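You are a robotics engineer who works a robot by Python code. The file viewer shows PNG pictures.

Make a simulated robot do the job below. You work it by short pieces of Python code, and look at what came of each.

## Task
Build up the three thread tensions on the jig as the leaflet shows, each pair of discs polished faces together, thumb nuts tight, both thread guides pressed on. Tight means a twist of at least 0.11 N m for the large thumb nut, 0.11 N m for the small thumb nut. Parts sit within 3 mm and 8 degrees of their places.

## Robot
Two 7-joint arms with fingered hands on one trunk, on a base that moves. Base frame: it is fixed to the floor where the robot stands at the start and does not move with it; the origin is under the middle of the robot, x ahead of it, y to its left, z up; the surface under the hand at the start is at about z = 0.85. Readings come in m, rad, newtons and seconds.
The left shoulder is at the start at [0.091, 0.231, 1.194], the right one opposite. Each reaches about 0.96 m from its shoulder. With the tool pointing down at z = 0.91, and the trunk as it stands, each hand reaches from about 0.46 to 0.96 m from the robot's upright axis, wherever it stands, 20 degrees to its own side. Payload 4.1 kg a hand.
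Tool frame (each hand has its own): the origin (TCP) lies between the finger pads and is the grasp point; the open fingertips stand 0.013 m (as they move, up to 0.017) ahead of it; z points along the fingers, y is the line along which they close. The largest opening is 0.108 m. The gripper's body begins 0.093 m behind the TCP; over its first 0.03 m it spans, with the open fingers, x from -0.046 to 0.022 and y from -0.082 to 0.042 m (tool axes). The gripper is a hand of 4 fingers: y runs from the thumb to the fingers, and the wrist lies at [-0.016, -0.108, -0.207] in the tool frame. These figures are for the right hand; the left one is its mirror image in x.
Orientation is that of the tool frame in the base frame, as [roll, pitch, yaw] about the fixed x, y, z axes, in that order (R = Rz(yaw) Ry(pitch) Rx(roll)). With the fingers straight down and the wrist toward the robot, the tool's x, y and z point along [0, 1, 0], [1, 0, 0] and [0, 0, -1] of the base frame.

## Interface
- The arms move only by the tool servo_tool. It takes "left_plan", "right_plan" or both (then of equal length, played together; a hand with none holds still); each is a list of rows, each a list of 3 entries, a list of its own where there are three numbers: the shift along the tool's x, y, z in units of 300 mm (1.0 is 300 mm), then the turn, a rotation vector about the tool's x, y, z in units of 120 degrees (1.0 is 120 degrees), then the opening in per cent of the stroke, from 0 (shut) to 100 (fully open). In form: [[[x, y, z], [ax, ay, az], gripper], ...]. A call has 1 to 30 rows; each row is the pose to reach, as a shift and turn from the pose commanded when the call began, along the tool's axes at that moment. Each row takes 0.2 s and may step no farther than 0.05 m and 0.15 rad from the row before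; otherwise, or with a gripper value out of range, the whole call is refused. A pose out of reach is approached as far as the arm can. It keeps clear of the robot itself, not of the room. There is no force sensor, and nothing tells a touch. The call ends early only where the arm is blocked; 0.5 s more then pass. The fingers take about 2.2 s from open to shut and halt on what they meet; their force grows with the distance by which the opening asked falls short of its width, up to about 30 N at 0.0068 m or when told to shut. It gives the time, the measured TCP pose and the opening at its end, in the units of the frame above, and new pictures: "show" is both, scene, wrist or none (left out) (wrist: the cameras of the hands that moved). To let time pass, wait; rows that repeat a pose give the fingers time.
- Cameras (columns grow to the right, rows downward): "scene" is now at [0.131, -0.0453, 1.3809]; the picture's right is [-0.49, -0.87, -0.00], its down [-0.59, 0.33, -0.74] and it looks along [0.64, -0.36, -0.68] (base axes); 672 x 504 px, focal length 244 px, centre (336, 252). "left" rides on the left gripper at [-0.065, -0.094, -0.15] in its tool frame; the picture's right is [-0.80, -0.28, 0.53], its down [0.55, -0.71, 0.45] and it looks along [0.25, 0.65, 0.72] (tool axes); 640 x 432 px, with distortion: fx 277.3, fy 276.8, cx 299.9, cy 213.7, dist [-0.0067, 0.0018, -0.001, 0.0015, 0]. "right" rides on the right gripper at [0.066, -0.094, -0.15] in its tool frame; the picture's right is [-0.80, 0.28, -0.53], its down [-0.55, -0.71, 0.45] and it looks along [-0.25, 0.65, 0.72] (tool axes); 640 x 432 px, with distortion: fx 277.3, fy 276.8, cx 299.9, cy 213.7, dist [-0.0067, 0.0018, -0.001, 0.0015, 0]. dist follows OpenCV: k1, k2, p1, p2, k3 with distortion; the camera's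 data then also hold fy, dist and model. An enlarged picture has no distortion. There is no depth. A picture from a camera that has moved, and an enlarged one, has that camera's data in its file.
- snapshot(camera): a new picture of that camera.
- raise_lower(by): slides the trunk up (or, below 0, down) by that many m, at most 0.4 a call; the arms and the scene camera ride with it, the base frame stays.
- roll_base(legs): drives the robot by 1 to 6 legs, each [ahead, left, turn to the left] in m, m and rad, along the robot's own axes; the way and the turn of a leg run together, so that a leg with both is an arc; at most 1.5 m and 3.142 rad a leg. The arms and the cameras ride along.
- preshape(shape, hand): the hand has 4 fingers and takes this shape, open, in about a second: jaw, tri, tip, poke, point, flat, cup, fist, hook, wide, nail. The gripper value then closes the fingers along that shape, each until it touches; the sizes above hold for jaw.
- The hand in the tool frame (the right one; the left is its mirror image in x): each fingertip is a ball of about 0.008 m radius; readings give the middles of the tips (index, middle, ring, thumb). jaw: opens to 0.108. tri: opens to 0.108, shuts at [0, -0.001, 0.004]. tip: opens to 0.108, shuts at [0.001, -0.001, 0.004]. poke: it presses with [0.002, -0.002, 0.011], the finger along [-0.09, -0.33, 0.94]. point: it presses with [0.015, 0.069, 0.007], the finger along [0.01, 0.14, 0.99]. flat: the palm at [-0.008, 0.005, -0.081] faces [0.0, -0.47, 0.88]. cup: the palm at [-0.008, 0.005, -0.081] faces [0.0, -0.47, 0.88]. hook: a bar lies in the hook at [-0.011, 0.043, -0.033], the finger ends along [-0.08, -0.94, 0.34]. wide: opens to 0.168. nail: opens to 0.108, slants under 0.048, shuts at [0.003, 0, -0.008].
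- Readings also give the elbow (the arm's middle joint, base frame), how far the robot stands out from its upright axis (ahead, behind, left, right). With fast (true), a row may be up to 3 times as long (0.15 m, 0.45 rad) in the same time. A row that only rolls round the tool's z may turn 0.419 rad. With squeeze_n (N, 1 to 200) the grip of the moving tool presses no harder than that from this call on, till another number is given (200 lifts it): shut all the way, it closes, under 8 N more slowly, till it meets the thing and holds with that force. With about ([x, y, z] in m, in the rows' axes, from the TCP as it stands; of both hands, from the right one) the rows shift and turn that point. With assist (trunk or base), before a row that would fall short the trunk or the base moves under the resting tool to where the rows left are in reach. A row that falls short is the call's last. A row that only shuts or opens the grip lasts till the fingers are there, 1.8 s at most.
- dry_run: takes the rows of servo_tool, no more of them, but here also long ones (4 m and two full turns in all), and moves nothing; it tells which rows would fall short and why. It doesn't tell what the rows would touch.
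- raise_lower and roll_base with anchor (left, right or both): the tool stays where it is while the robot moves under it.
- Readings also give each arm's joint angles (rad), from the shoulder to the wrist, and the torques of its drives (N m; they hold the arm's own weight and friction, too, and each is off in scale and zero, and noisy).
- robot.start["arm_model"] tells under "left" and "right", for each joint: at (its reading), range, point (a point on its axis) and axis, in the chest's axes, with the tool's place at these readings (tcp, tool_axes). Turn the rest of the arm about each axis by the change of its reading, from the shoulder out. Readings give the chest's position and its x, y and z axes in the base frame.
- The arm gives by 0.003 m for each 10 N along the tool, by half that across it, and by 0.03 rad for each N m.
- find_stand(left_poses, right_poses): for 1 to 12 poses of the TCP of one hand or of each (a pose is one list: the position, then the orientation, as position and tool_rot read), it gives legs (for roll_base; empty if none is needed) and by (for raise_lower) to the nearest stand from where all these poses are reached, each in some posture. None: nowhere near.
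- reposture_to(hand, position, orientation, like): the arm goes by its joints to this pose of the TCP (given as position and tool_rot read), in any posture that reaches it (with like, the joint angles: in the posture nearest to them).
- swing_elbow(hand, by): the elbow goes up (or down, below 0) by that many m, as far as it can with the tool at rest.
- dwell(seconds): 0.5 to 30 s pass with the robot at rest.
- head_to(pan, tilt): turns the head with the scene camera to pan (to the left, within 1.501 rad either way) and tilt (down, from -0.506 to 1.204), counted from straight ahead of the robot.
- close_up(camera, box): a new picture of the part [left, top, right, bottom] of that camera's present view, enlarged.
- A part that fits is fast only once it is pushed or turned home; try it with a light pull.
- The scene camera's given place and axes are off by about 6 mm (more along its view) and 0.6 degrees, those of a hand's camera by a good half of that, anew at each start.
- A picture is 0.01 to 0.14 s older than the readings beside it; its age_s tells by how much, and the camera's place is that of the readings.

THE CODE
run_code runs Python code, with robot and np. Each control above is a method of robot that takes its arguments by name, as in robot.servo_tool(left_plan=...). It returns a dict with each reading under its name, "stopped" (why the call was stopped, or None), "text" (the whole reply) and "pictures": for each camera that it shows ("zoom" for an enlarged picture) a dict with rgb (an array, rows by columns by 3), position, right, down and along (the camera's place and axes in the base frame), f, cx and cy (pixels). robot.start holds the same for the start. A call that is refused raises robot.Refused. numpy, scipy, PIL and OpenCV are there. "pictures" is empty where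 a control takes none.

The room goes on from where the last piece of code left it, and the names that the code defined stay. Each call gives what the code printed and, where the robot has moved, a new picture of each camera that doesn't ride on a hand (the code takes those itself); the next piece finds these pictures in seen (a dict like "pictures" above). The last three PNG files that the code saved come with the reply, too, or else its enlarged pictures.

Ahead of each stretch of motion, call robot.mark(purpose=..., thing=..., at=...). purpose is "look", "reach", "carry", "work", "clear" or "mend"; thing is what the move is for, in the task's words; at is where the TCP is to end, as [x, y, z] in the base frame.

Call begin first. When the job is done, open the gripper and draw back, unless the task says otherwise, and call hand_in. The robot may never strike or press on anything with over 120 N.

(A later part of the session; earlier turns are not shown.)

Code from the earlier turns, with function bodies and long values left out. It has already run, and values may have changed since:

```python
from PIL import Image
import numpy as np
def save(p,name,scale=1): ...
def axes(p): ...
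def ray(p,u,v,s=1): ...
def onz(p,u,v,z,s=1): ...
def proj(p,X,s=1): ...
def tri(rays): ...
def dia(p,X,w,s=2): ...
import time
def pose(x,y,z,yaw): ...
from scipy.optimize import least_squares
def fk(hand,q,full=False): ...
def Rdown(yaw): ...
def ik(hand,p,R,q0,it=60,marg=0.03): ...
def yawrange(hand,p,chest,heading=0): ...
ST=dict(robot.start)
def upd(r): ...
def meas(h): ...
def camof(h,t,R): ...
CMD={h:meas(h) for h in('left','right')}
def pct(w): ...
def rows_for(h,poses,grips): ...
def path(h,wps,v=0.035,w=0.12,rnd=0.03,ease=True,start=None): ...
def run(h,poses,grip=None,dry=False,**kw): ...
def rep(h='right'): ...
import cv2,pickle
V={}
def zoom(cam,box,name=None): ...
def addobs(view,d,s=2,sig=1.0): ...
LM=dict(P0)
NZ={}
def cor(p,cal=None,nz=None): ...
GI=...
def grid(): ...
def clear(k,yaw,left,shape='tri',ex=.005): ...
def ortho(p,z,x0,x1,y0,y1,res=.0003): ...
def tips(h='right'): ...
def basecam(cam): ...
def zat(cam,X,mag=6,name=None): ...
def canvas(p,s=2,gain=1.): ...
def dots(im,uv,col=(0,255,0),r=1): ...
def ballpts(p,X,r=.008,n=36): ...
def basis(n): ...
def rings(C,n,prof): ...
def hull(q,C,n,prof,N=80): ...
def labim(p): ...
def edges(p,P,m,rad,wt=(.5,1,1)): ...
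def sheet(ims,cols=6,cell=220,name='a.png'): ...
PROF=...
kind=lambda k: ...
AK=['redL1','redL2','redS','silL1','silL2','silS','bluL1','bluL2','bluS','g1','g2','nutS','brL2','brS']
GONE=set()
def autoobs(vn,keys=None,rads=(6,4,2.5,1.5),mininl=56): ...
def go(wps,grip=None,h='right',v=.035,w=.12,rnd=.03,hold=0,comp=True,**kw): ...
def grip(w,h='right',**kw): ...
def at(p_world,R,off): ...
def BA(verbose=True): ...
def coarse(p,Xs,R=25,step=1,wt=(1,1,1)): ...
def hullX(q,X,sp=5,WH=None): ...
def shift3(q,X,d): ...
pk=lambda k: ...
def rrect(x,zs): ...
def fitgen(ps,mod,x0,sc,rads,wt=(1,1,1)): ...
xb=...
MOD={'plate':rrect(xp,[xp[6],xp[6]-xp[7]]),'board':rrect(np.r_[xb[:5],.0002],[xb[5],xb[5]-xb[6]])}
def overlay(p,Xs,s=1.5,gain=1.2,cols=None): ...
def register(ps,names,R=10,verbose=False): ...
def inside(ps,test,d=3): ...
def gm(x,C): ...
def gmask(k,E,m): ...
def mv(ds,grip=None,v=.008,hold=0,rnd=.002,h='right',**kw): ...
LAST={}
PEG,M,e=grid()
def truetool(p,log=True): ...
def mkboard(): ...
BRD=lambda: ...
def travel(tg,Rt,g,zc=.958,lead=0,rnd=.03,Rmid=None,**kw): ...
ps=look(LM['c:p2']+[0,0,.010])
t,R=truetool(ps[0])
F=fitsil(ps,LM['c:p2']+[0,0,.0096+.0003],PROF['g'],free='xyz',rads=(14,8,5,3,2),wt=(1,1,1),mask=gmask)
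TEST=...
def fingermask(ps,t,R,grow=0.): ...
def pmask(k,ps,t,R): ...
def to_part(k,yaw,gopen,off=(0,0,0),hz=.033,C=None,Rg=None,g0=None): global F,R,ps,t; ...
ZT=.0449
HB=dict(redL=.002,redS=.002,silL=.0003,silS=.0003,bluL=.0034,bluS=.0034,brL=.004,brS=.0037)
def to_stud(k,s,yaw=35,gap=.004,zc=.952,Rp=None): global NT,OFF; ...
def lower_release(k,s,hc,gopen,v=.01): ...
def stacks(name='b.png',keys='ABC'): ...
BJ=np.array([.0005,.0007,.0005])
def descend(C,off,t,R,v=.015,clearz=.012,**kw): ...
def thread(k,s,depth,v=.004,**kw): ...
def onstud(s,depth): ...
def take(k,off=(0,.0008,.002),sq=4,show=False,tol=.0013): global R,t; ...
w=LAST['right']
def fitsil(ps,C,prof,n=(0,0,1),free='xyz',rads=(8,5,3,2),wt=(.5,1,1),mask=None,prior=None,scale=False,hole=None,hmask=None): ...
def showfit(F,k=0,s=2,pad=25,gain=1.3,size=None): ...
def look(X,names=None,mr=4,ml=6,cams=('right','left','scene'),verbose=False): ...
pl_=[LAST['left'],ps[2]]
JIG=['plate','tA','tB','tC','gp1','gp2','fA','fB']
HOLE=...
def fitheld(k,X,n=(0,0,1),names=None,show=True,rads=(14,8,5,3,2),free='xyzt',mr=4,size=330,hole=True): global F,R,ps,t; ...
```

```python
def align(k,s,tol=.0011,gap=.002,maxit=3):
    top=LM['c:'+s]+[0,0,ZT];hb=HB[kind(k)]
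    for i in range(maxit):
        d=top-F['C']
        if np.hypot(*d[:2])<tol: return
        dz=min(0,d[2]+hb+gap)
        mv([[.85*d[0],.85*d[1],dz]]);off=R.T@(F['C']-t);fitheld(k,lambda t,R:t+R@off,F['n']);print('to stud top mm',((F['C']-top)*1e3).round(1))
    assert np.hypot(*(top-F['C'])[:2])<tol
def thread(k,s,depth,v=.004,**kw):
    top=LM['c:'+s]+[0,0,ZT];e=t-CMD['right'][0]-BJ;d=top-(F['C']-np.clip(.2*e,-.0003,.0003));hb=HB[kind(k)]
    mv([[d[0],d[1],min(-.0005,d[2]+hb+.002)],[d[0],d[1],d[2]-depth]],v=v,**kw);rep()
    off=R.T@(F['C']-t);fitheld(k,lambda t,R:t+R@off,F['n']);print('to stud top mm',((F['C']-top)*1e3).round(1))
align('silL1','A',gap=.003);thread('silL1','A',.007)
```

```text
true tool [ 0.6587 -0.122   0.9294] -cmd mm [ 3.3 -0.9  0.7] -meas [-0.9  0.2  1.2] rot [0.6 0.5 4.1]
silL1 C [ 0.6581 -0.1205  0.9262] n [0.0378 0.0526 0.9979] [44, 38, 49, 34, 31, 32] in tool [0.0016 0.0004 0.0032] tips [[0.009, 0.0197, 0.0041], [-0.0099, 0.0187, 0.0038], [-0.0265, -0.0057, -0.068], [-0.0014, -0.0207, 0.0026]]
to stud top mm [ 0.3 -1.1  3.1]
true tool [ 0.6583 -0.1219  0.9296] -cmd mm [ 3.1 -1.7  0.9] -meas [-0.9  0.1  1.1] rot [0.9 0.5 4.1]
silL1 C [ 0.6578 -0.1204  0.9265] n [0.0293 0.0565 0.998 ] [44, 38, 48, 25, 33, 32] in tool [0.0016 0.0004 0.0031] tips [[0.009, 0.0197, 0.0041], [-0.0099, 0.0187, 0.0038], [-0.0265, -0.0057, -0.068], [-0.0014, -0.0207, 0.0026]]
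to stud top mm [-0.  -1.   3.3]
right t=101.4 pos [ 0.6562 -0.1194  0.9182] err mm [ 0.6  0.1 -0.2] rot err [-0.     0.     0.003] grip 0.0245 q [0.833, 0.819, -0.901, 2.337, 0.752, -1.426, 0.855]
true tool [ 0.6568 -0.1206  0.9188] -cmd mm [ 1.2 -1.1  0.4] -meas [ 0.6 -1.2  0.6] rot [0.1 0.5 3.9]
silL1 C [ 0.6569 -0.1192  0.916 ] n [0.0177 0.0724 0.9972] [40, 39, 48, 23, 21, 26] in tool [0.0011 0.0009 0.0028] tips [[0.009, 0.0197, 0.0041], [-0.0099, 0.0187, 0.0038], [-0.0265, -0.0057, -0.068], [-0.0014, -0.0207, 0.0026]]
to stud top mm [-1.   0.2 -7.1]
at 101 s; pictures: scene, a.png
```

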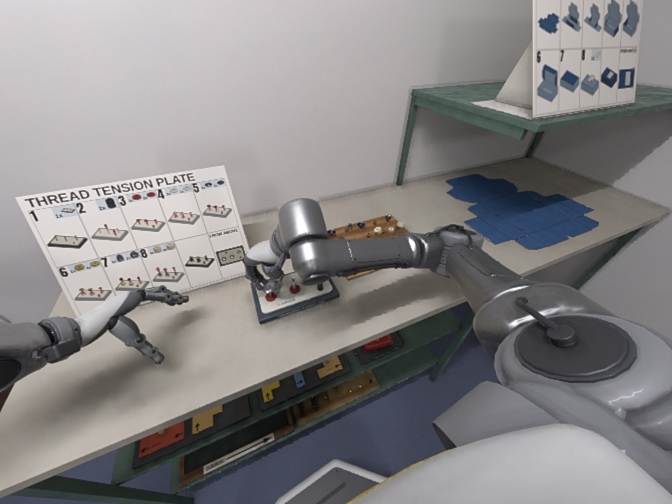

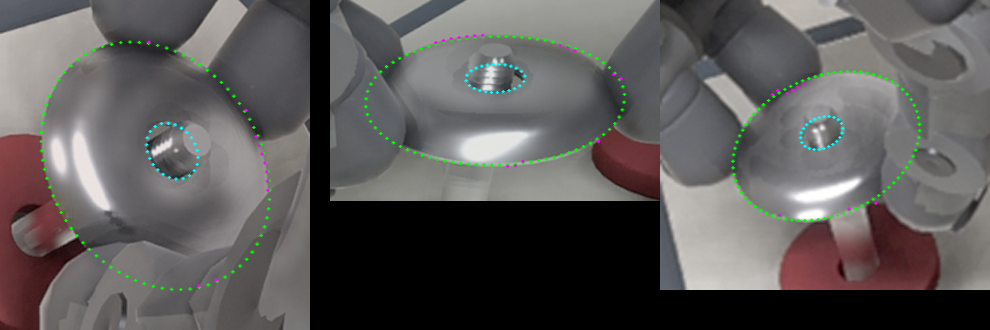

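```python
def travel(tg,Rt,g,zc=.952,rnd=.03,**kw):
    t,R=CMD['right'];tg=np.array(tg);ax=Rt[:,2];pre=tg-ax*.014;top=tg-ax*max(.03,(zc+.015-tg[2])/-ax[2])
    wps=[(np.r_[t[:2],max(zc+.015,t[2]+.02)],R),(top,Rt),(pre,Rt)]
    pl=path('right',wps,rnd=rnd)+[(tg-ax*s,Rt) for s in(.008,.0035,0)]
    if isinstance(g,tuple): g=[pct(g[0])]*3+[pct(g[1])]*(len(pl)-3)
    elif g is not None: g=pct(g)
    return run('right',pl,g,**kw)
def align(k,s,tol=.0016,gap=.003,maxit=2):
    top=LM['c:'+s]+[0,0,ZT];hb=HB[kind(k)]
    for i in range(maxit):
        d=top-F['C']
        if np.hypot(*d[:2])<tol: return
        dz=min(0,d[2]+hb+gap)
        mv([[.85*d[0],.85*d[1],dz]]);off=R.T@(F['C']-t);fitheld(k,lambda t,R:t+R@off,F['n']);print('to stud top mm',((F['C']-top)*1e3).round(1))
    assert np.hypot(*(top-F['C'])[:2])<tol
onstud('A',.007);lower_release('silL1','A',.0115,.041)
to_part('silL2',35,.042,(0,.001,.003),hz=.028)
stacks()
```

```text
right t=104.2 pos [ 0.6571 -0.1197  0.8927] err mm [ 0.5 -0.   0.5] rot err [0.001 0.002 0.005] grip 0.0399 q [0.789, 0.803, -0.932, 2.307, 0.691, -1.389, 0.836]
right t=108.8 pos [ 0.6479 -0.4777  0.9032] err mm [ 0.9 -0.1  2.4] rot err [ 0.002  0.002 -0.002] grip 0.0404 q [0.22, 1.567, -0.391, 2.105, 1.482, -0.764, -0.002]
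true tool [ 0.6496 -0.4769  0.9019] -cmd mm [2.6 0.8 1.1] -meas [ 1.7  0.8 -1.3] rot [ 2.5 -0.9 -3.4]
silL2 [ 0.6489 -0.4773  0.8706] [ 0.2743 -0.2245  0.    ] [60, 40, 78] in tool [ 0.     -0.0009  0.0313] [[0.0088, 0.0278, 0.0035], [-0.0094, 0.0276, 0.0053], [-0.0264, -0.007, -0.0601], [-0.0019, -0.0291, 0.0026]]
at 109 s; pictures: scene, b.png
```

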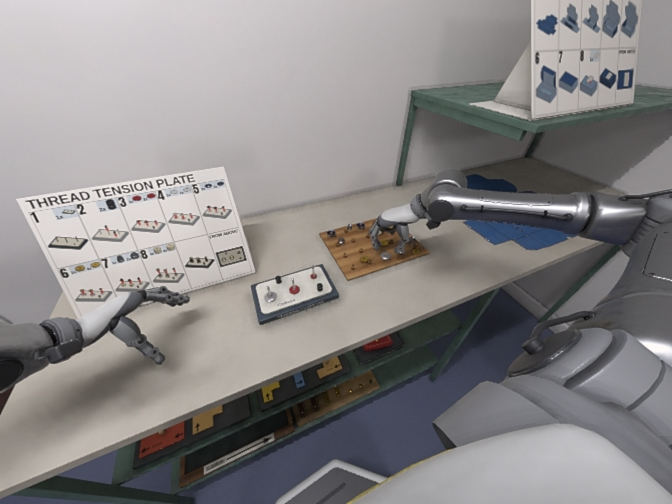

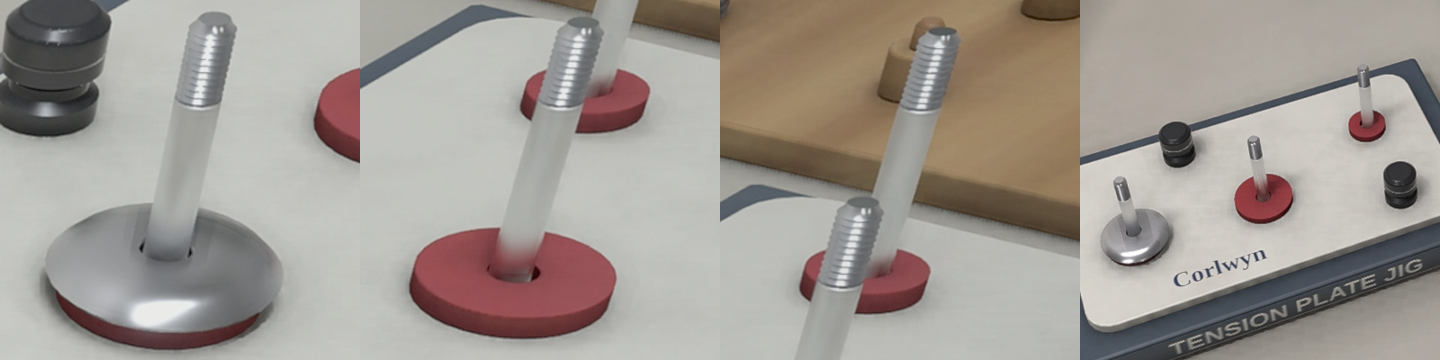

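```python
JIG=['plate','tA','tB','tC','gp1','gp2','fB']
take('silL2',(0,.0008,.003))
assert abs(ST['right_grip_width']-.025)<.004 and F['n'][2]>.99
to_stud('silL2','B',gap=.0045)
```

```text
true tool [ 0.6491 -0.4776  0.8742] -cmd mm [2.5 0.5 1.6] -meas [ 1.8 -0.3 -0.4] rot [ 2.5 -0.5 -0.7]
before closing, off by (tool) [ 0.3 -0.8  0.7]
right t=111.6 pos [ 0.6475 -0.4773  0.8742] err mm [0.9 0.8 1.6] rot err [ 0.003  0.001 -0.002] grip 0.0245 q [0.204, 1.52, -0.424, 2.086, 1.421, -0.745, -0.005]
true tool [ 0.6488 -0.478   0.8749] -cmd mm [2.3 0.1 2.3] -meas [ 1.3 -0.7  0.7] rot [ 1.  -0.2 -1.7]
silL2 C [ 0.6495 -0.4787  0.8708] n [ 0.0434 -0.0004  0.9991] [36, 27, 39, 24, 23, 20] in tool [-0.0009  0.0001  0.0041] tips [[0.0088, 0.018, 0.0038], [-0.0096, 0.0191, 0.0039], [-0.0276, -0.0065, -0.0641], [-0.0007, -0.0223, 0.0025]]
right t=116.0 pos [ 0.6528 -0.1803  0.9329] err mm [2.2 0.6 1.3] rot err [ 0.001  0.002 -0.002] grip 0.0227 q [0.757, 0.974, -0.794, 2.391, 0.85, -1.36, 0.782]
true tool [ 0.6522 -0.1807  0.9329] -cmd mm [1.6 0.2 1.3] -meas [-0.6 -0.4 -0. ] rot [ 3.2  1.6 -0.6]
silL2 C [ 0.6521 -0.1819  0.9292] n [0.042  0.0295 0.9987] [32, 28, 48, 35, 29, 35] in tool [-0.0009 -0.0007  0.0037] tips [[0.0088, 0.018, 0.0038], [-0.0101, 0.0187, 0.0045], [-0.027, -0.0047, -0.0681], [-0.0007, -0.0223, 0.0025]]
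to stud top mm [ 0.4 -0.9  6. ]
at 116 s; pictures: scene, a.png
```

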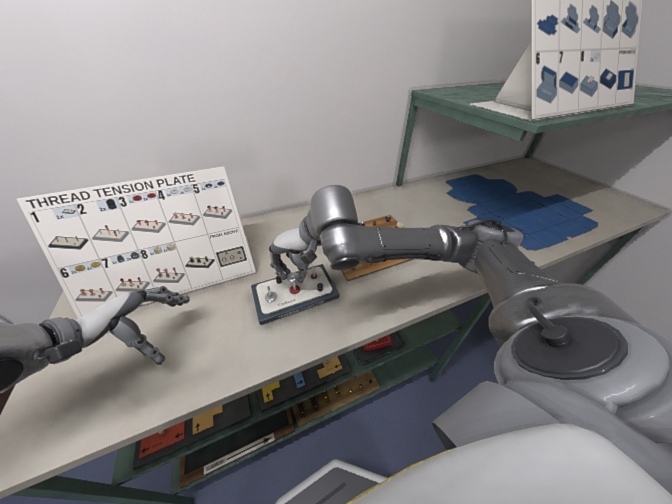

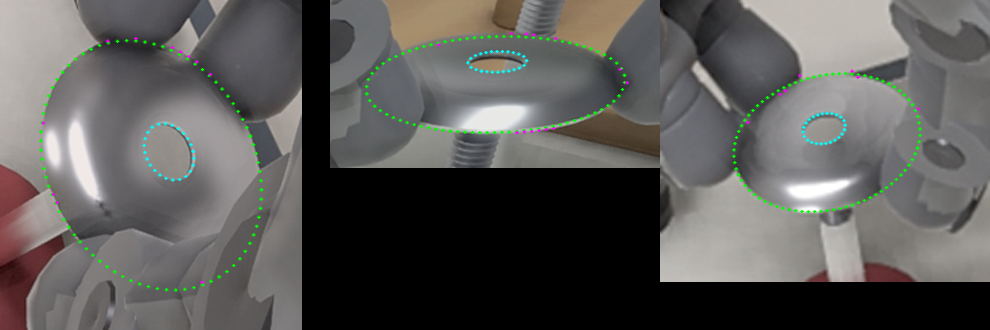

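```python
align('silL2','B');thread('silL2','B',.007);onstud('B',.007);lower_release('silL2','B',.011,.041)
to_part('silS',25,.033,(0,.001,.003),hz=.028,g0=.041)
stacks()
```

```text
right t=117.5 pos [ 0.6513 -0.1812  0.9192] err mm [ 0.9 -1.1  0.5] rot err [ 0.001  0.002 -0.002] grip 0.0232 q [0.731, 0.965, -0.81, 2.384, 0.813, -1.344, 0.777]
true tool [ 0.651  -0.18    0.9193] -cmd mm [0.6 0.  0.6] -meas [-0.3  1.2  0.1] rot [ 2.2  1.6 -1.5]
silL2 C [ 0.6509 -0.1812  0.9158] n [0.0483 0.0356 0.9982] [37, 34, 51, 21, 22, 22] in tool [-0.0009 -0.0007  0.0035] tips [[0.0088, 0.018, 0.0038], [-0.0101, 0.0187, 0.0045], [-0.027, -0.0047, -0.0681], [-0.0007, -0.0223, 0.0025]]
to stud top mm [-0.8 -0.3 -7.4]
right t=120.4 pos [ 0.6507 -0.1803  0.8937] err mm [-0.5 -0.5  1.5] rot err [ 0.004  0.002 -0.004] grip 0.039 q [0.684, 0.948, -0.838, 2.361, 0.749, -1.311, 0.759]
right t=125.0 pos [ 0.6416 -0.5339  0.9015] err mm [ 0.1 -0.7  0.7] rot err [ 0.001  0.001 -0.002] grip 0.0354 q [0.098, 1.682, -0.356, 2.058, 1.489, -0.639, 0.096]
true tool [ 0.6404 -0.5334  0.9022] -cmd mm [-1.2 -0.2  1.5] -meas [-1.2  0.5  0.7] rot [ 1.2 -1.1 -1.1]
silS [ 0.6438 -0.5327  0.8706] [0.6077 0.0515 0.    ] [8, 49, 80] in tool [-0.0009  0.0034  0.0317] [[0.0091, 0.0238, 0.0045], [-0.0092, 0.0237, 0.004], [-0.0275, -0.0083, -0.0601], [-0.0023, -0.025, 0.0024]]
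at 125 s; pictures: scene, a.png, b.png
```

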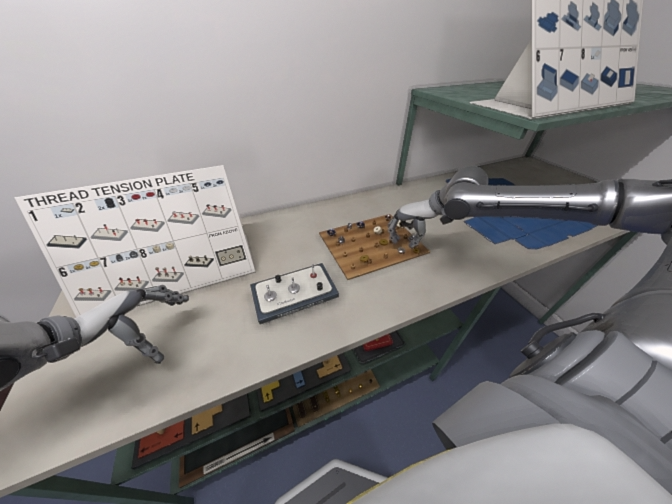

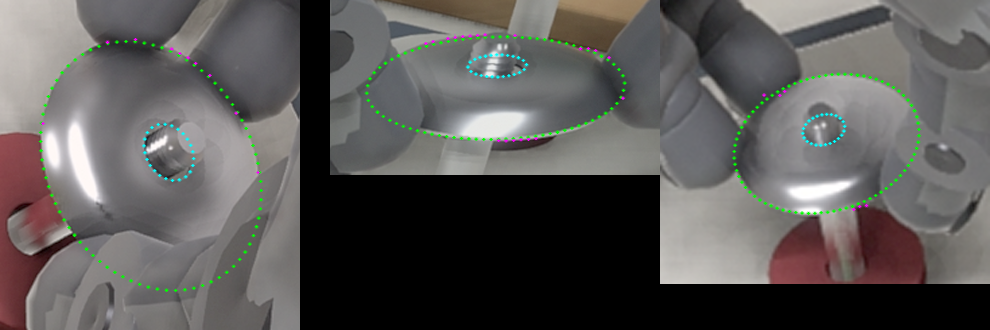

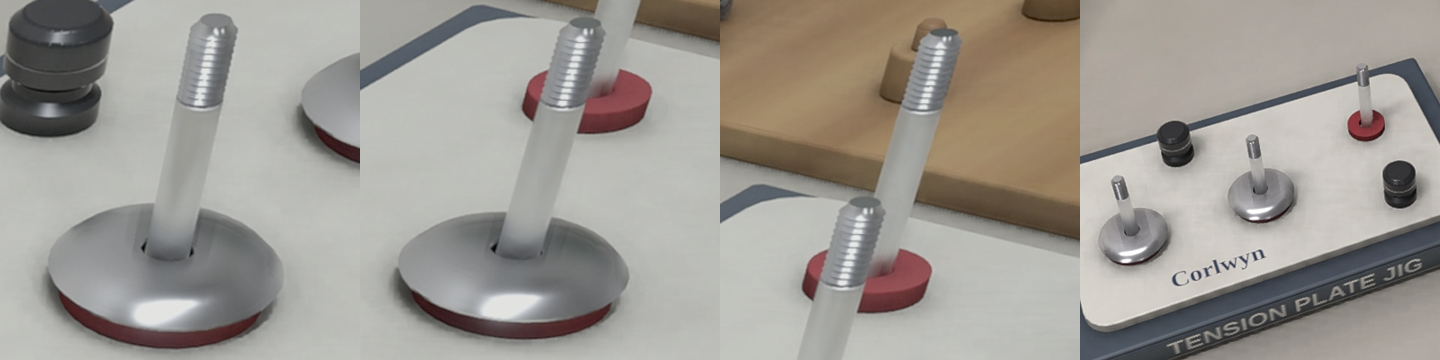

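```python
JIG=['plate','tA','tB','tC','gp1','gp2']
for ij,vs in(((1,0),['s1b','r1b','l2b','r2b','s2b']),((2,2),['s1b','r1b','l1b','r0b']),((1,4),['s1b','r1b','l1b','r0b','s2b']),((1,2),['s1b','r1b','l1b','r0b','s2b'])):
    Fp=fitsil([V[v] for v in vs],np.r_[PEG[ij],xb[5]],[(0,.0062),(.0102,.0062)],free='xyh',scale=True,rads=(3,2,1.5),wt=(1,1,1));print(ij,(Fp['C'][:2]-PEG[ij])*1e3,np.round(Fp['prof'],4).tolist(),Fp['inl'])
ONPEG={v:k for k,v in GI.items() if k!='peg_a'}
def BRD(): return ['board']+[k for k in AK if k not in GONE]+['peg%d%d'%ij for ij in PEG if ij not in ONPEG or ONPEG[ij] in GONE]
ps=look(LM['c:silS'],BRD(),mr=3,verbose=True);t,R=truetool(ps[0])
F=fitsil(ps,LM['c:silS'],PROF['silS'],free='xy',rads=(6,4,2),wt=(.6,1,1),mask=pmask('silS',ps,t,R));print(F['C'],F['inl'],R.T@(F['C']-t))
Image.fromarray(overlay(LAST['right'],[MOD[k] for k in BRD()],1.6)).save('a.png')
```

```text
(1, 0) [ 0.2405 -0.177 ] [[0.0, 0.0063], [0.0109, 0.0063]] [72, 71, 47, 67, 72]
(2, 2) [ 0.1466 -0.1264] [[0.0, 0.0062], [0.0105, 0.0062]] [67, 58, 69, 69]
(1, 4) [ 0.031  -0.2027] [[0.0, 0.0063], [0.0101, 0.0063]] [71, 65, 79, 42, 72]
(1, 2) [ 0.085  -0.1012] [[0.0, 0.0062], [0.0106, 0.0062]] [72, 70, 75, 69, 71]
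reg ('right', 125.0) [ 1.8 -0.7 -0.7  0.4  0.5  1.6] 1136 775
reg ('left', 125.0) [ 1.9 -0.7  1.7 -0.1  0.9 -1.7] 1078 773
reg ('scene', 125.0) [ 0.4  0.1 -0.3  0.1  0.1  0.2] 592 397
true tool [ 0.6432 -0.534   0.9018] -cmd mm [ 1.7 -0.8  1. ] -meas [ 1.6 -0.1  0.3] rot [ 2.5 -0.2  0.9]
[ 0.6434 -0.5328  0.8706] [61, 49, 80] [0.001  0.0007 0.0313]
at 125 s; pictures: a.png
```

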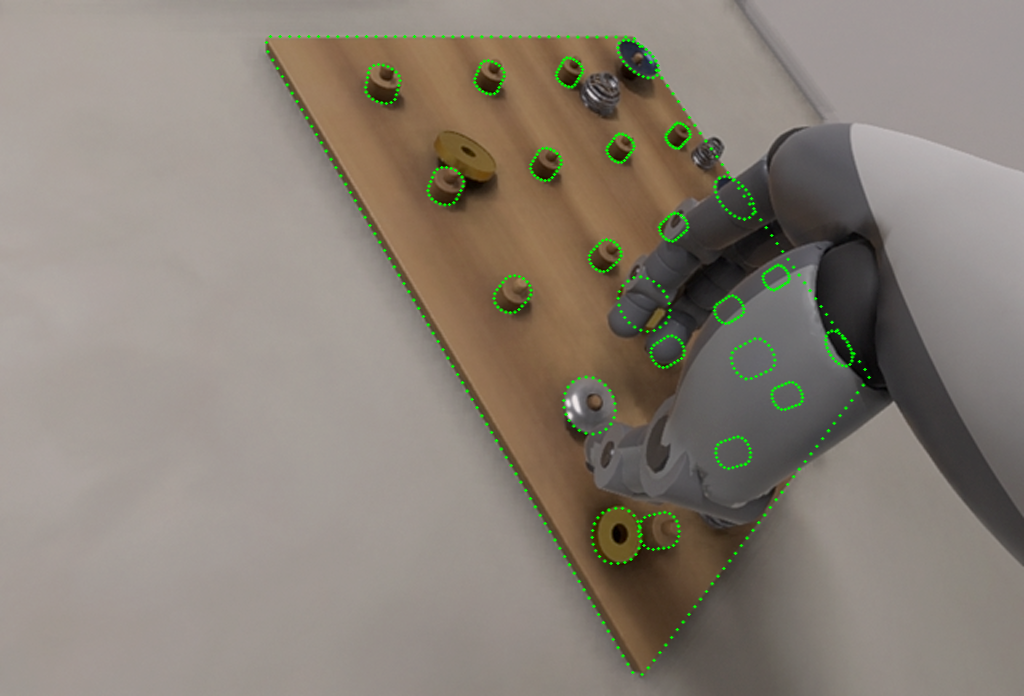

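```python
for ij,p in PEG.items(): MOD['peg%d%d'%ij]=rings(np.r_[p+[.0001,-.00015],xb[5]],(0,0,1),[(0,.00625),(.0106,.00625)])
take('silS',(0,.0008,.003))
assert abs(ST['right_grip_width']-.016)<.005 and F['n'][2]>.99
to_stud('silS','C',gap=.0045)
```

```text
true tool [ 0.6425 -0.5324  0.8731] -cmd mm [1.  0.1 0.5] -meas [1.2 0.8 0.3] rot [2.8 2.4 0.2]
before closing, off by (tool) [-0.7 -0.2 -0.5]
right t=127.6 pos [ 0.6416 -0.5328  0.8732] err mm [ 0.1 -0.3  0.6] rot err [ 0.001  0.001 -0.002] grip 0.0171 q [0.093, 1.621, -0.393, 2.046, 1.407, -0.63, 0.113]
true tool [ 0.643  -0.5319  0.8737] -cmd mm [1.5 0.6 1. ] -meas [1.4 0.9 0.5] rot [2.  2.1 0.1]
silS C [ 0.6427 -0.5336  0.8707] n [0.0252 0.0088 0.9996] [34, 25, 43, 28, 23, 36] in tool [-0.0014 -0.001   0.0029] tips [[0.0101, 0.0119, 0.0042], [-0.0088, 0.0159, 0.0034], [-0.027, -0.0076, -0.0611], [-0.0006, -0.0182, 0.0035]]
right t=131.5 pos [ 0.6684 -0.2429  0.929 ] err mm [-0.7  1.  -1.3] rot err [0.003 0.    0.002] grip 0.0128 q [0.681, 1.112, -0.695, 2.339, 0.969, -1.234, 0.635]
true tool [ 0.669  -0.2428  0.9296] -cmd mm [-0.1  1.1 -0.7] -meas [0.6 0.1 0.6] rot [3.9 0.  2. ]
silS C [ 0.6694 -0.2449  0.9257] n [0.0274 0.0157 0.9995] [27, 26, 38, 30, 31, 28] in tool [-0.0019 -0.0009  0.004 ] tips [[0.009, 0.0113, 0.0047], [-0.0083, 0.0152, 0.005], [-0.0272, -0.007, -0.0663], [-0.0018, -0.0189, 0.0047]]
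to stud top mm [-0.3  0.   2.5]
at 131 s; pictures: scene, a.png
```

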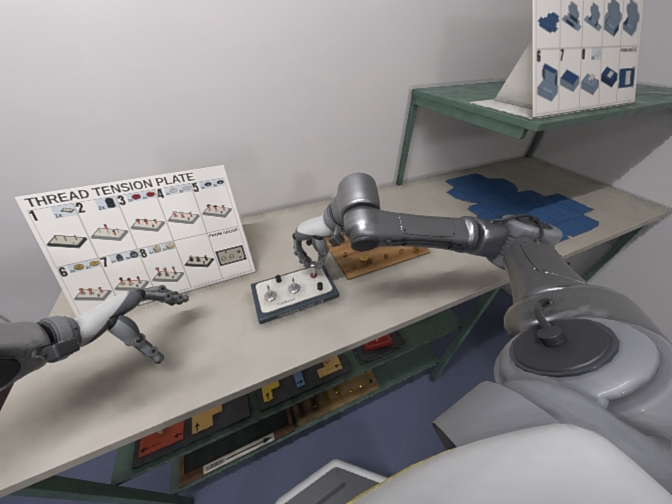

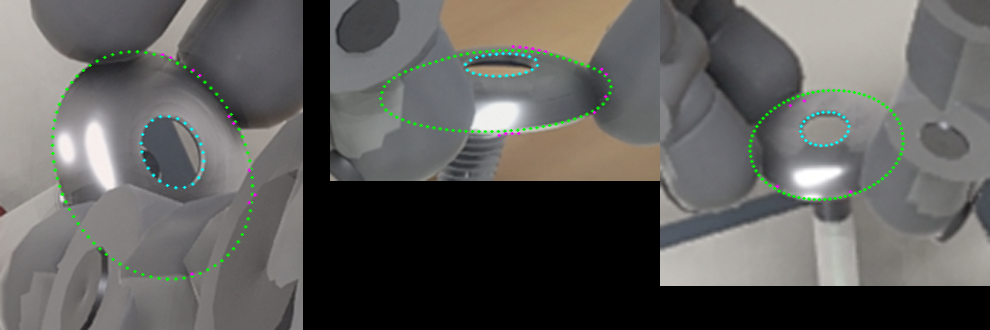

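```python
align('silS','C');thread('silS','C',.007);onstud('C',.007);lower_release('silS','C',.011,.032)
to_part('bluL1',57,.042,(0,.001,.001),hz=.028,g0=.032)
stacks()
```

```text
right t=132.8 pos [ 0.669  -0.2427  0.9211] err mm [-0.2  1.1  0.5] rot err [0.003 0.    0.002] grip 0.0138 q [0.672, 1.103, -0.703, 2.328, 0.955, -1.225, 0.628]
true tool [ 0.6705 -0.2429  0.9224] -cmd mm [1.3 1.  1.8] -meas [ 1.5 -0.2  1.3] rot [3.4 0.7 1.6]
silS C [ 0.6703 -0.2449  0.919 ] n [ 0.0446 -0.0097  0.999 ] [25, 25, 38, 25, 17, 29] in tool [-0.0016 -0.0014  0.0033] tips [[0.009, 0.0113, 0.0047], [-0.0099, 0.0152, 0.0052], [-0.0272, -0.007, -0.0663], [-0.0014, -0.0184, 0.0027]]
to stud top mm [ 0.6 -0.  -4.1]
Traceback (most recent call last):
  File "code65", line 2, in <module>
    align('silS','C');thread('silS','C',.007);onstud('C',.007);lower_release('silS','C',.011,.032)
                                              ~~~~~~^^^^^^^^^^
  File "code51", line 4, in onstud
    d=F['C']-LM['c:'+s]-[0,0,ZT];assert np.hypot(*d[:2])<.0014 and abs(d[2]+depth)<.0025 and F['n'][2]>.985,(d,F['n'])
                                        ^^^^^^^^^^^^^^^^^^^^^^^^^^^^^^^^^^^^^^^^^^^^^^^^^^^^^^^^^^^^^^^^^^^
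AssertionError: (array([ 0.0006, -0.    , -0.0041]), array([ 0.0446, -0.0097,  0.999 ]))
at 133 s; pictures: scene, a.png
```

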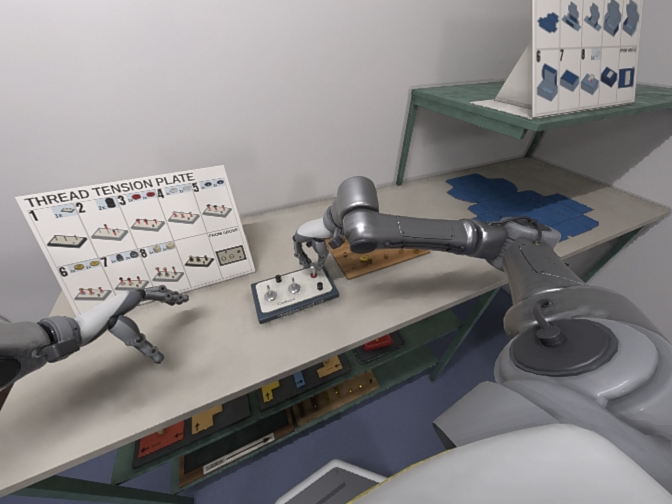

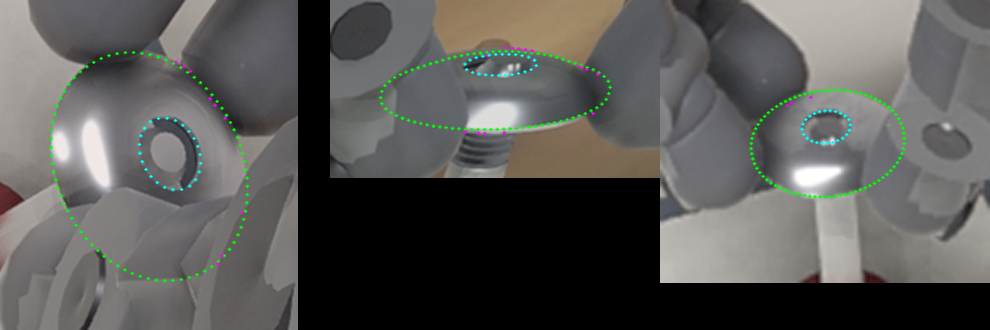

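```python
def onstud(s,depth):
    d=F['C']-LM['c:'+s]-[0,0,ZT];assert np.hypot(*d[:2])<.0014 and d[2]<-.0035 and F['n'][2]>.985,(d,F['n'])
lower_release('silS','C',.011,.032)
to_part('bluL1',57,.042,(0,.001,.001),hz=.028,g0=.032)
stacks()
```

```text
right t=136.6 pos [ 0.6692 -0.243   0.8932] err mm [0.6 0.8 2.4] rot err [0.003 0.    0.002] grip 0.0314 q [0.62, 1.08, -0.731, 2.307, 0.883, -1.189, 0.613]
right t=139.7 pos [ 0.8267 -0.3829  0.9023] err mm [ 1.2 -0.1  1.1] rot err [ 0.    -0.    -0.002] grip 0.0393 q [0.866, 1.026, -0.634, 1.491, 1.592, -1.19, -0.529]
true tool [ 0.8278 -0.3817  0.902 ] -cmd mm [2.3 1.1 0.8] -meas [ 1.1  1.2 -0.3] rot [-1.4 -1.6 -1.6]
bluL1 [ 0.8268 -0.3821  0.873 ] [ 0.0109 -0.229   0.    ] [53, 44, 73] in tool [ 0.0006 -0.0009  0.029 ] [[0.0091, 0.0273, 0.004], [-0.0095, 0.0293, 0.0042], [-0.0275, -0.0081, -0.0591], [-0.0019, -0.0283, 0.0028]]
at 140 s; pictures: scene, b.png
```

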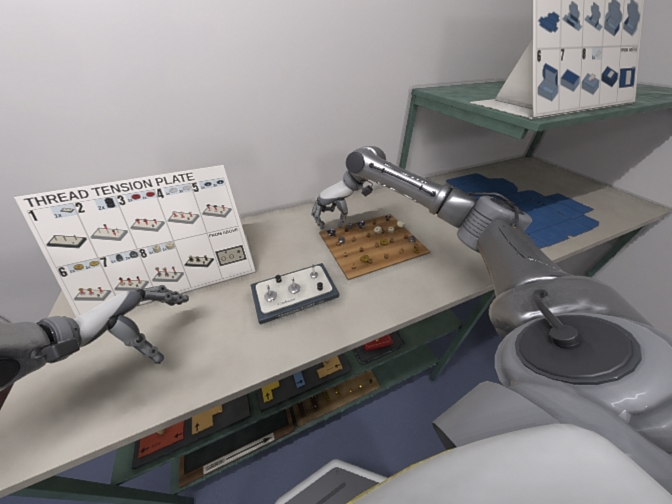

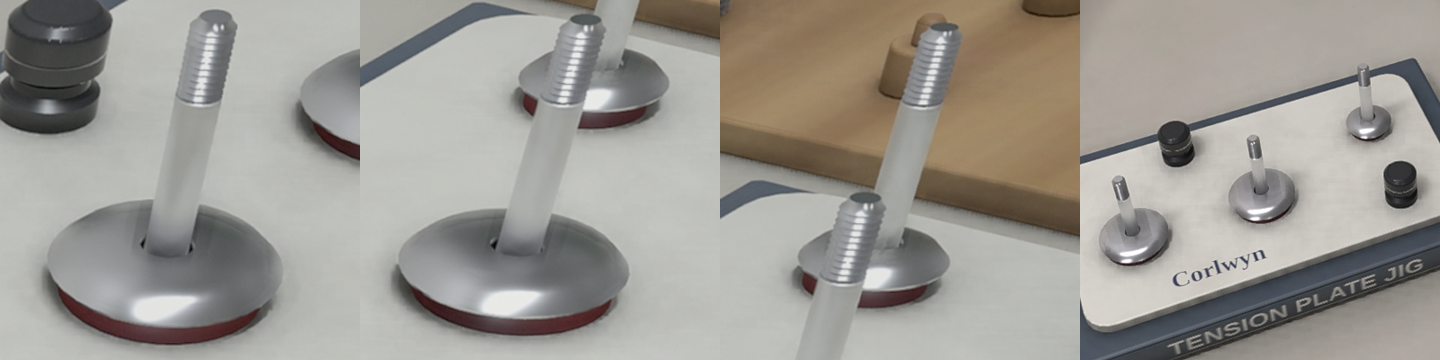

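```python
take('bluL1',(0,.0008,.001))
assert abs(ST['right_grip_width']-.025)<.005 and F['n'][2]>.99
to_stud('bluL1','A',gap=.0045)
```

```text
true tool [ 0.8275 -0.3826  0.8738] -cmd mm [2.7 0.7 0.6] -meas [ 1.8 -0.4  0.4] rot [-0.5 -1.9 -2.3]
before closing, off by (tool) [ 0.9 -0.8 -0.2]
right t=142.3 pos [ 0.8258 -0.3825  0.8737] err mm [1.  0.8 0.4] rot err [-0.001 -0.002 -0.002] grip 0.0248 q [0.834, 1.004, -0.642, 1.471, 1.573, -1.159, -0.557]
true tool [ 0.8277 -0.3832  0.8741] -cmd mm [2.8 0.2 0.8] -meas [ 1.9 -0.7  0.4] rot [-0.3 -3.5 -2.5]
bluL1 C [ 0.8262 -0.3811  0.8737] n [ 0.0061 -0.0094  0.9999] [43, 54, 33, 12, 8, 24] in tool [0.0024 0.0009 0.0004] tips [[0.0086, 0.0213, 0.004], [-0.0093, 0.0206, 0.0037], [-0.027, -0.007, -0.0641], [-0.0019, -0.0196, 0.0032]]
right t=146.2 pos [ 0.6594 -0.1233  0.9323] err mm [ 1.4 -0.8  1.4] rot err [-0.     0.004  0.004] grip 0.0242 q [0.859, 0.833, -0.887, 2.34, 0.792, -1.433, 0.859]
true tool [ 0.6591 -0.1223  0.9315] -cmd mm [1.1 0.2 0.6] -meas [-0.3  1.  -0.8] rot [-0.3  3.1  5.4]
bluL1 C [ 0.6589 -0.1194  0.9309] n [ 0.0446 -0.0066  0.999 ] [45, 35, 41, 25, 35, 36] in tool [0.0024 0.0016 0.0006] tips [[0.0091, 0.0208, 0.0049], [-0.0093, 0.0206, 0.0037], [-0.0272, -0.006, -0.0671], [-0.0019, -0.0196, 0.0032]]
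to stud top mm [ 1.1 -0.1  7.7]
at 146 s; pictures: scene, a.png
```

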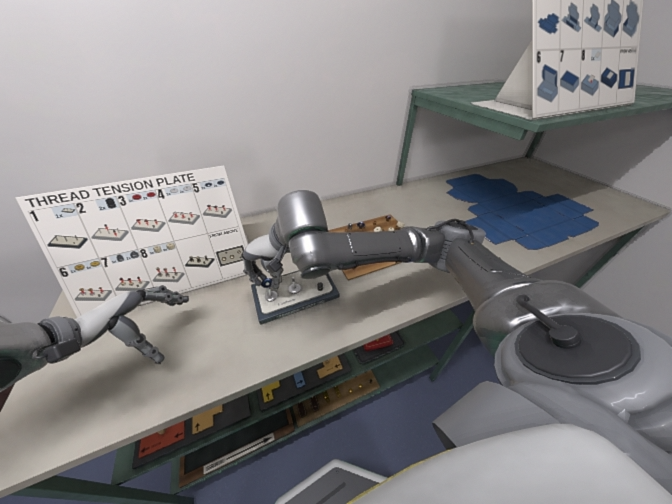

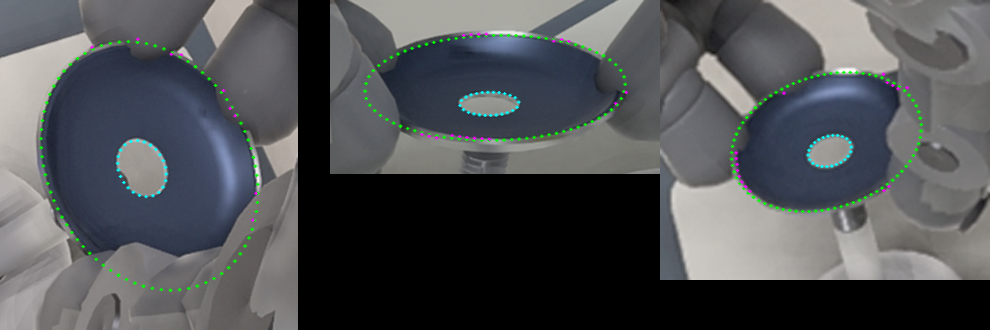

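```python
align('bluL1','A');thread('bluL1','A',.004);
def onstud(s,depth=None,k=None):
    d=F['C']-LM['c:'+s]-[0,0,ZT];assert np.hypot(*d[:2])<.0014 and d[2]-HB[kind(k)]<-.0035 and F['n'][2]>.985,(d,F['n'])
onstud('A',k='bluL1');lower_release('bluL1','A',.015,.041)
to_part('bluL2',-5,.042,(0,.001,.001),hz=.028)
stacks()
```

```text
right t=147.7 pos [ 0.6586 -0.1223  0.9209] err mm [1.6 0.3 1.7] rot err [-0.     0.004  0.004] grip 0.0241 q [0.838, 0.829, -0.899, 2.332, 0.764, -1.419, 0.852]
true tool [ 0.6562 -0.1232  0.9231] -cmd mm [-0.8 -0.7  3.9] -meas [-2.4 -0.9  2.2] rot [-2.9  4.4  3.8]
bluL1 C [ 0.6578 -0.1202  0.9199] n [ 0.0388 -0.0129  0.9992] [48, 40, 36, 19, 20, 26] in tool [0.0015 0.0031 0.0032] tips [[0.0091, 0.0208, 0.0049], [-0.0093, 0.0206, 0.0037], [-0.0272, -0.006, -0.0671], [-0.0019, -0.0196, 0.0032]]
to stud top mm [-0.  -0.9 -3.3]
right t=150.7 pos [ 0.6565 -0.1216  0.8935] err mm [-0.5  0.1  0.9] rot err [-0.     0.004  0.004] grip 0.0416 q [0.791, 0.815, -0.93, 2.313, 0.7, -1.384, 0.838]
right t=155.1 pos [ 0.8152 -0.495   0.9019] err mm [ 1.2 -1.8  0.6] rot err [ 0.002 -0.006  0.003] grip 0.0432 q [0.656, 1.166, -0.63, 1.721, 0.888, -1.117, 0.735]
true tool [ 0.8156 -0.4952  0.9021] -cmd mm [ 1.6 -2.   0.8] -meas [ 0.4 -0.2  0.2] rot [-1.2 -3.7  5.4]
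bluL2 [ 0.8158 -0.4936  0.8731] [ 0.019 -0.241  0.   ] [47, 62, 64] in tool [ 0.0017 -0.      0.029 ] [[0.0084, 0.0282, 0.0043], [-0.0086, 0.028, 0.0038], [-0.0272, -0.0076, -0.0603], [-0.0023, -0.0293, 0.0031]]
at 155 s; pictures: scene, a.png, b.png
```

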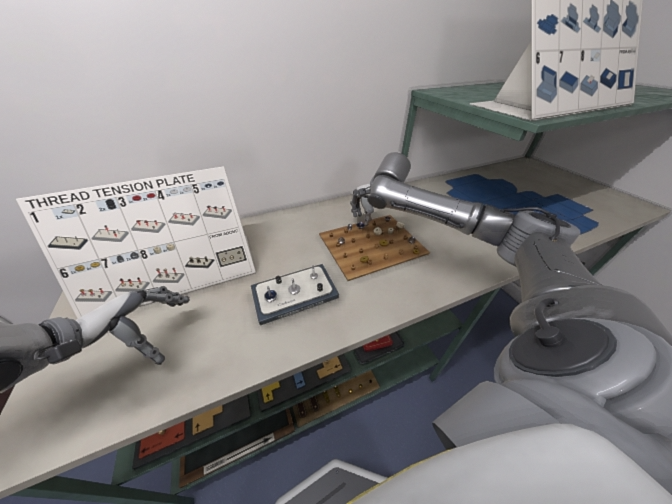

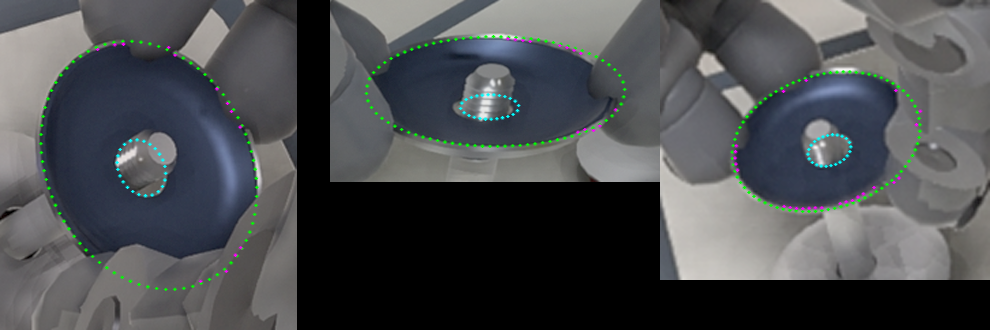

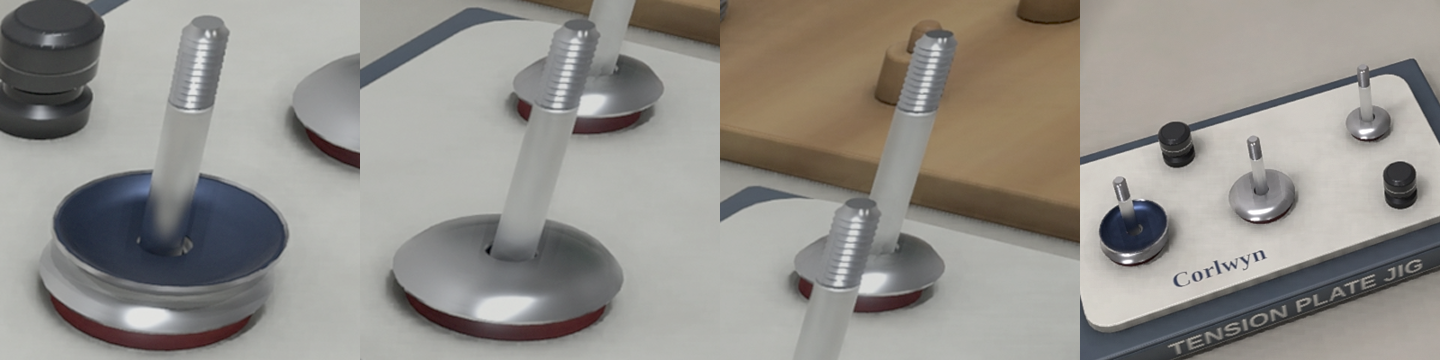

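```python
HM=np.zeros((432,640),'u1');cv2.fillPoly(HM,[np.array([(640,200),(420,123),(383,124),(367,145),(320,165),(280,220),(281,240),(296,252),(305,262),(316,262),(303,280),(270,283),(268,305),(277,326),(360,341),(375,324),(436,276),(567,412),(577,432),(640,432)])],1)
def nothand(p,E):
    if p['cam']!='right': return np.ones(len(E),bool)
    u=(E[:,0]-p['cx'])/p['f']*277.3+299.9;v=(E[:,1]-p['cy'])/p['f']*276.8+213.7
    return (HM[np.clip(v.astype(int),0,431),np.clip(u.astype(int),0,639)]==0)&(np.hypot(u-297,v-270)>24)
def register(ps,names,R=10,verbose=False):
    st=ps[0]['stamp'];cam=ps[0]['cam'];Xs=[MOD[n] for n in names];NZ[st]=np.zeros(6)
    q=cor(ps[0]);H,W=ps[0]['rgb'].shape[:2];A=np.vstack(Xs);A=A[(A-q['position'])@q['along']>.02];uv=proj(q,A);ok=(uv[:,0]>0)&(uv[:,0]<W)&(uv[:,1]>0)&(uv[:,1]<H);c=A[ok].mean(0)
    n0=np.r_[c-shift3(q,c,coarse(ps[0],Xs,R)),0,0,0];dv=np.r_[(c-q['position'])/np.linalg.norm(c-q['position']),0,0,0]
    sg=np.array([.0009]*3+[.001]*3)*(.2 if cam=='scene' else 1);best=None
    for start in([n0,n0+dv*.002,n0-dv*.002,n0*0] if cam=='right' else [n0]):
        NZ[st]=start.copy()
        for rad in(5,3,2,1.5):
            D=[]
            for p in ps:
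                q=cor(p);XX=[];EE=[];mm=[]
                for X in Xs:
                    P,m=hullX(q,X,7,p['rgb'].shape[1::-1])
                    if len(P)==0: continue
                    k=nothand(p,P);P=P[k];m=m[k]
                    if len(P)==0: continue
                    E,g,ok=edges(p,P,m,rad,(.8,1,1));Xv=X[(X-q['position'])@q['along']>.02]
                    if ok.any(): XX.append(Xv[(proj(q,Xv)@m[ok].T).argmax(0)]);EE.append(E[ok]);mm.append(m[ok])
                if XX: D.append((p,np.vstack(XX),np.vstack(EE),np.vstack(mm)))
            def f(y,raw=False):
                e=np.concatenate([((proj(cor(p,nz=y*1e-3),X)-E)*m).sum(1) for p,X,E,m in D])
                if raw: return e
                k=max(.4,rad/4);return np.r_[np.sign(e)*k*np.sqrt(np.log1p((e/k)**2)),y*1e-3/sg]
            s=least_squares(f,NZ[st]*1e3);NZ[st]=s.x*1e-3
        e=f(s.x,True);sc=np.exp(-(e/.6)**2).sum()-((s.x*1e-3/sg)**2).sum()
        if best is None or sc>best[0]: best=(sc,NZ[st].copy(),len(e),int((np.abs(e)<.7).sum()))
    NZ[st]=best[1]
    if verbose: print('reg',st,(NZ[st]*1e3).round(1),best[2:])
t0_=time.time()
take('bluL2',(0,.0008,.001))
assert abs(ST['right_grip_width']-.025)<.005 and F['n'][2]>.99
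to_stud('bluL2','B',gap=.0045);print(time.time()-t0_)
```

```text
true tool [ 0.8172 -0.4933  0.8734] -cmd mm [ 3.3 -1.1  0. ] -meas [ 0.3 -1.  -0. ] rot [ 0.3 -0.6  3.2]
before closing, off by (tool) [-0.3 -2.1 -0.8]
right t=158.1 pos [ 0.815  -0.4915  0.8737] err mm [ 3.   0.8 -0.3] rot err [ 0.002 -0.006  0.003] grip 0.0241 q [0.621, 1.138, -0.642, 1.707, 0.843, -1.082, 0.744]
true tool [ 0.815  -0.4931  0.8739] -cmd mm [ 2.9 -0.8 -0.2] -meas [-0.  -1.6  0.2] rot [-0.5 -2.4  3.9]
bluL2 C [ 0.8148 -0.4933  0.8736] n [ 0.0415 -0.0494  0.9979] [42, 52, 36, 23, 24, 26] in tool [-0.0002 -0.0002  0.0003] tips [[0.0102, 0.0181, 0.005], [-0.0089, 0.0189, 0.0044], [-0.0271, -0.0069, -0.0628], [-0.0008, -0.0228, 0.0029]]
right t=162.1 pos [ 0.6516 -0.1806  0.931 ] err mm [0.3 0.8 0.2] rot err [ 0.001  0.    -0.001] grip 0.0245 q [0.757, 0.981, -0.796, 2.393, 0.852, -1.354, 0.78]
true tool [ 0.6518 -0.1818  0.9312] -cmd mm [ 0.5 -0.4  0.4] -meas [ 0.2 -1.2  0.2] rot [1.4 0.7 1.3]
bluL2 C [ 0.652  -0.1822  0.9303] n [ 0.0729 -0.0343  0.9967] [45, 30, 44, 29, 27, 36] in tool [-0.0004 -0.0001  0.001 ] tips [[0.0095, 0.0183, 0.0041], [-0.0089, 0.0189, 0.0044], [-0.0272, -0.0061, -0.0652], [-0.0008, -0.0228, 0.0029]]
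to stud top mm [ 0.3 -1.3  7.1]
57.06358551979065
at 162 s; pictures: scene, a.png
```

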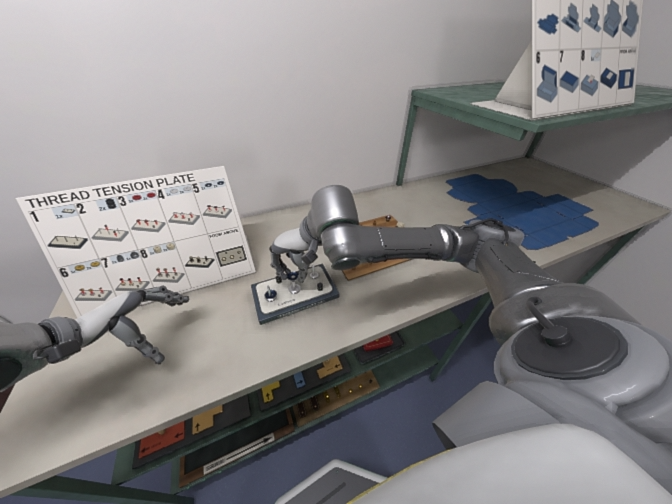

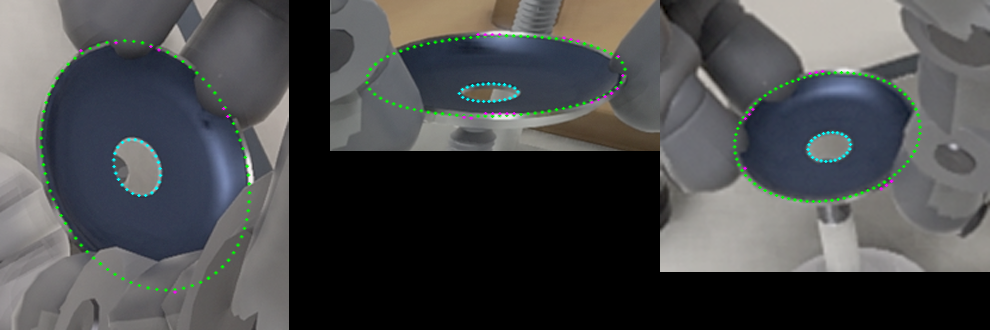

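```python
align('bluL2','B');thread('bluL2','B',.004);onstud('B',k='bluL2');lower_release('bluL2','B',.015,.041)
to_part('bluS',5,.033,(0,.001,.001),hz=.028,g0=.041)
stacks()
```

```text
right t=163.3 pos [ 0.6518 -0.1794  0.9205] err mm [0.8 0.9 0.8] rot err [0.001 0.    0.001] grip 0.0245 q [0.74, 0.969, -0.812, 2.381, 0.822, -1.342, 0.775]
true tool [ 0.6525 -0.18    0.9201] -cmd mm [1.5 0.3 0.4] -meas [ 0.7 -0.6 -0.4] rot [ 1.1 -0.7  1.1]
bluL2 C [ 0.6525 -0.1804  0.9194] n [ 0.0667 -0.0441  0.9968] [42, 42, 43, 22, 33, 30] in tool [-0.0003 -0.0002  0.0007] tips [[0.0095, 0.0183, 0.0041], [-0.0089, 0.0189, 0.0044], [-0.0272, -0.0061, -0.0652], [-0.0008, -0.0228, 0.0029]]
to stud top mm [ 0.8  0.5 -3.8]
right t=166.3 pos [ 0.6513 -0.1806  0.8939] err mm [1.1 0.3 0.2] rot err [ 0.006 -0.001  0.   ] grip 0.0398 q [0.691, 0.951, -0.84, 2.361, 0.752, -1.309, 0.761]
right t=171.7 pos [ 0.8039 -0.6045  0.9014] err mm [0.1 0.9 0.6] rot err [-0.007 -0.001  0.004] grip 0.0345 q [0.613, 1.267, -0.546, 1.496, 1.236, -0.965, 0.204]
true tool [ 0.805  -0.6047  0.9003] -cmd mm [ 1.2  0.7 -0.5] -meas [ 1.1 -0.2 -1.1] rot [-3.7 -1.8  1.8]
bluS [ 0.8057 -0.6051  0.8726] [0.1384 0.1405 0.    ] [51, 48, 77] in tool [-0.0004  0.0007  0.0277] [[0.0099, 0.0244, 0.0035], [-0.0096, 0.0237, 0.0033], [-0.0268, -0.0075, -0.0609], [-0.0015, -0.0254, 0.0038]]
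at 172 s; pictures: scene, a.png, b.png
```

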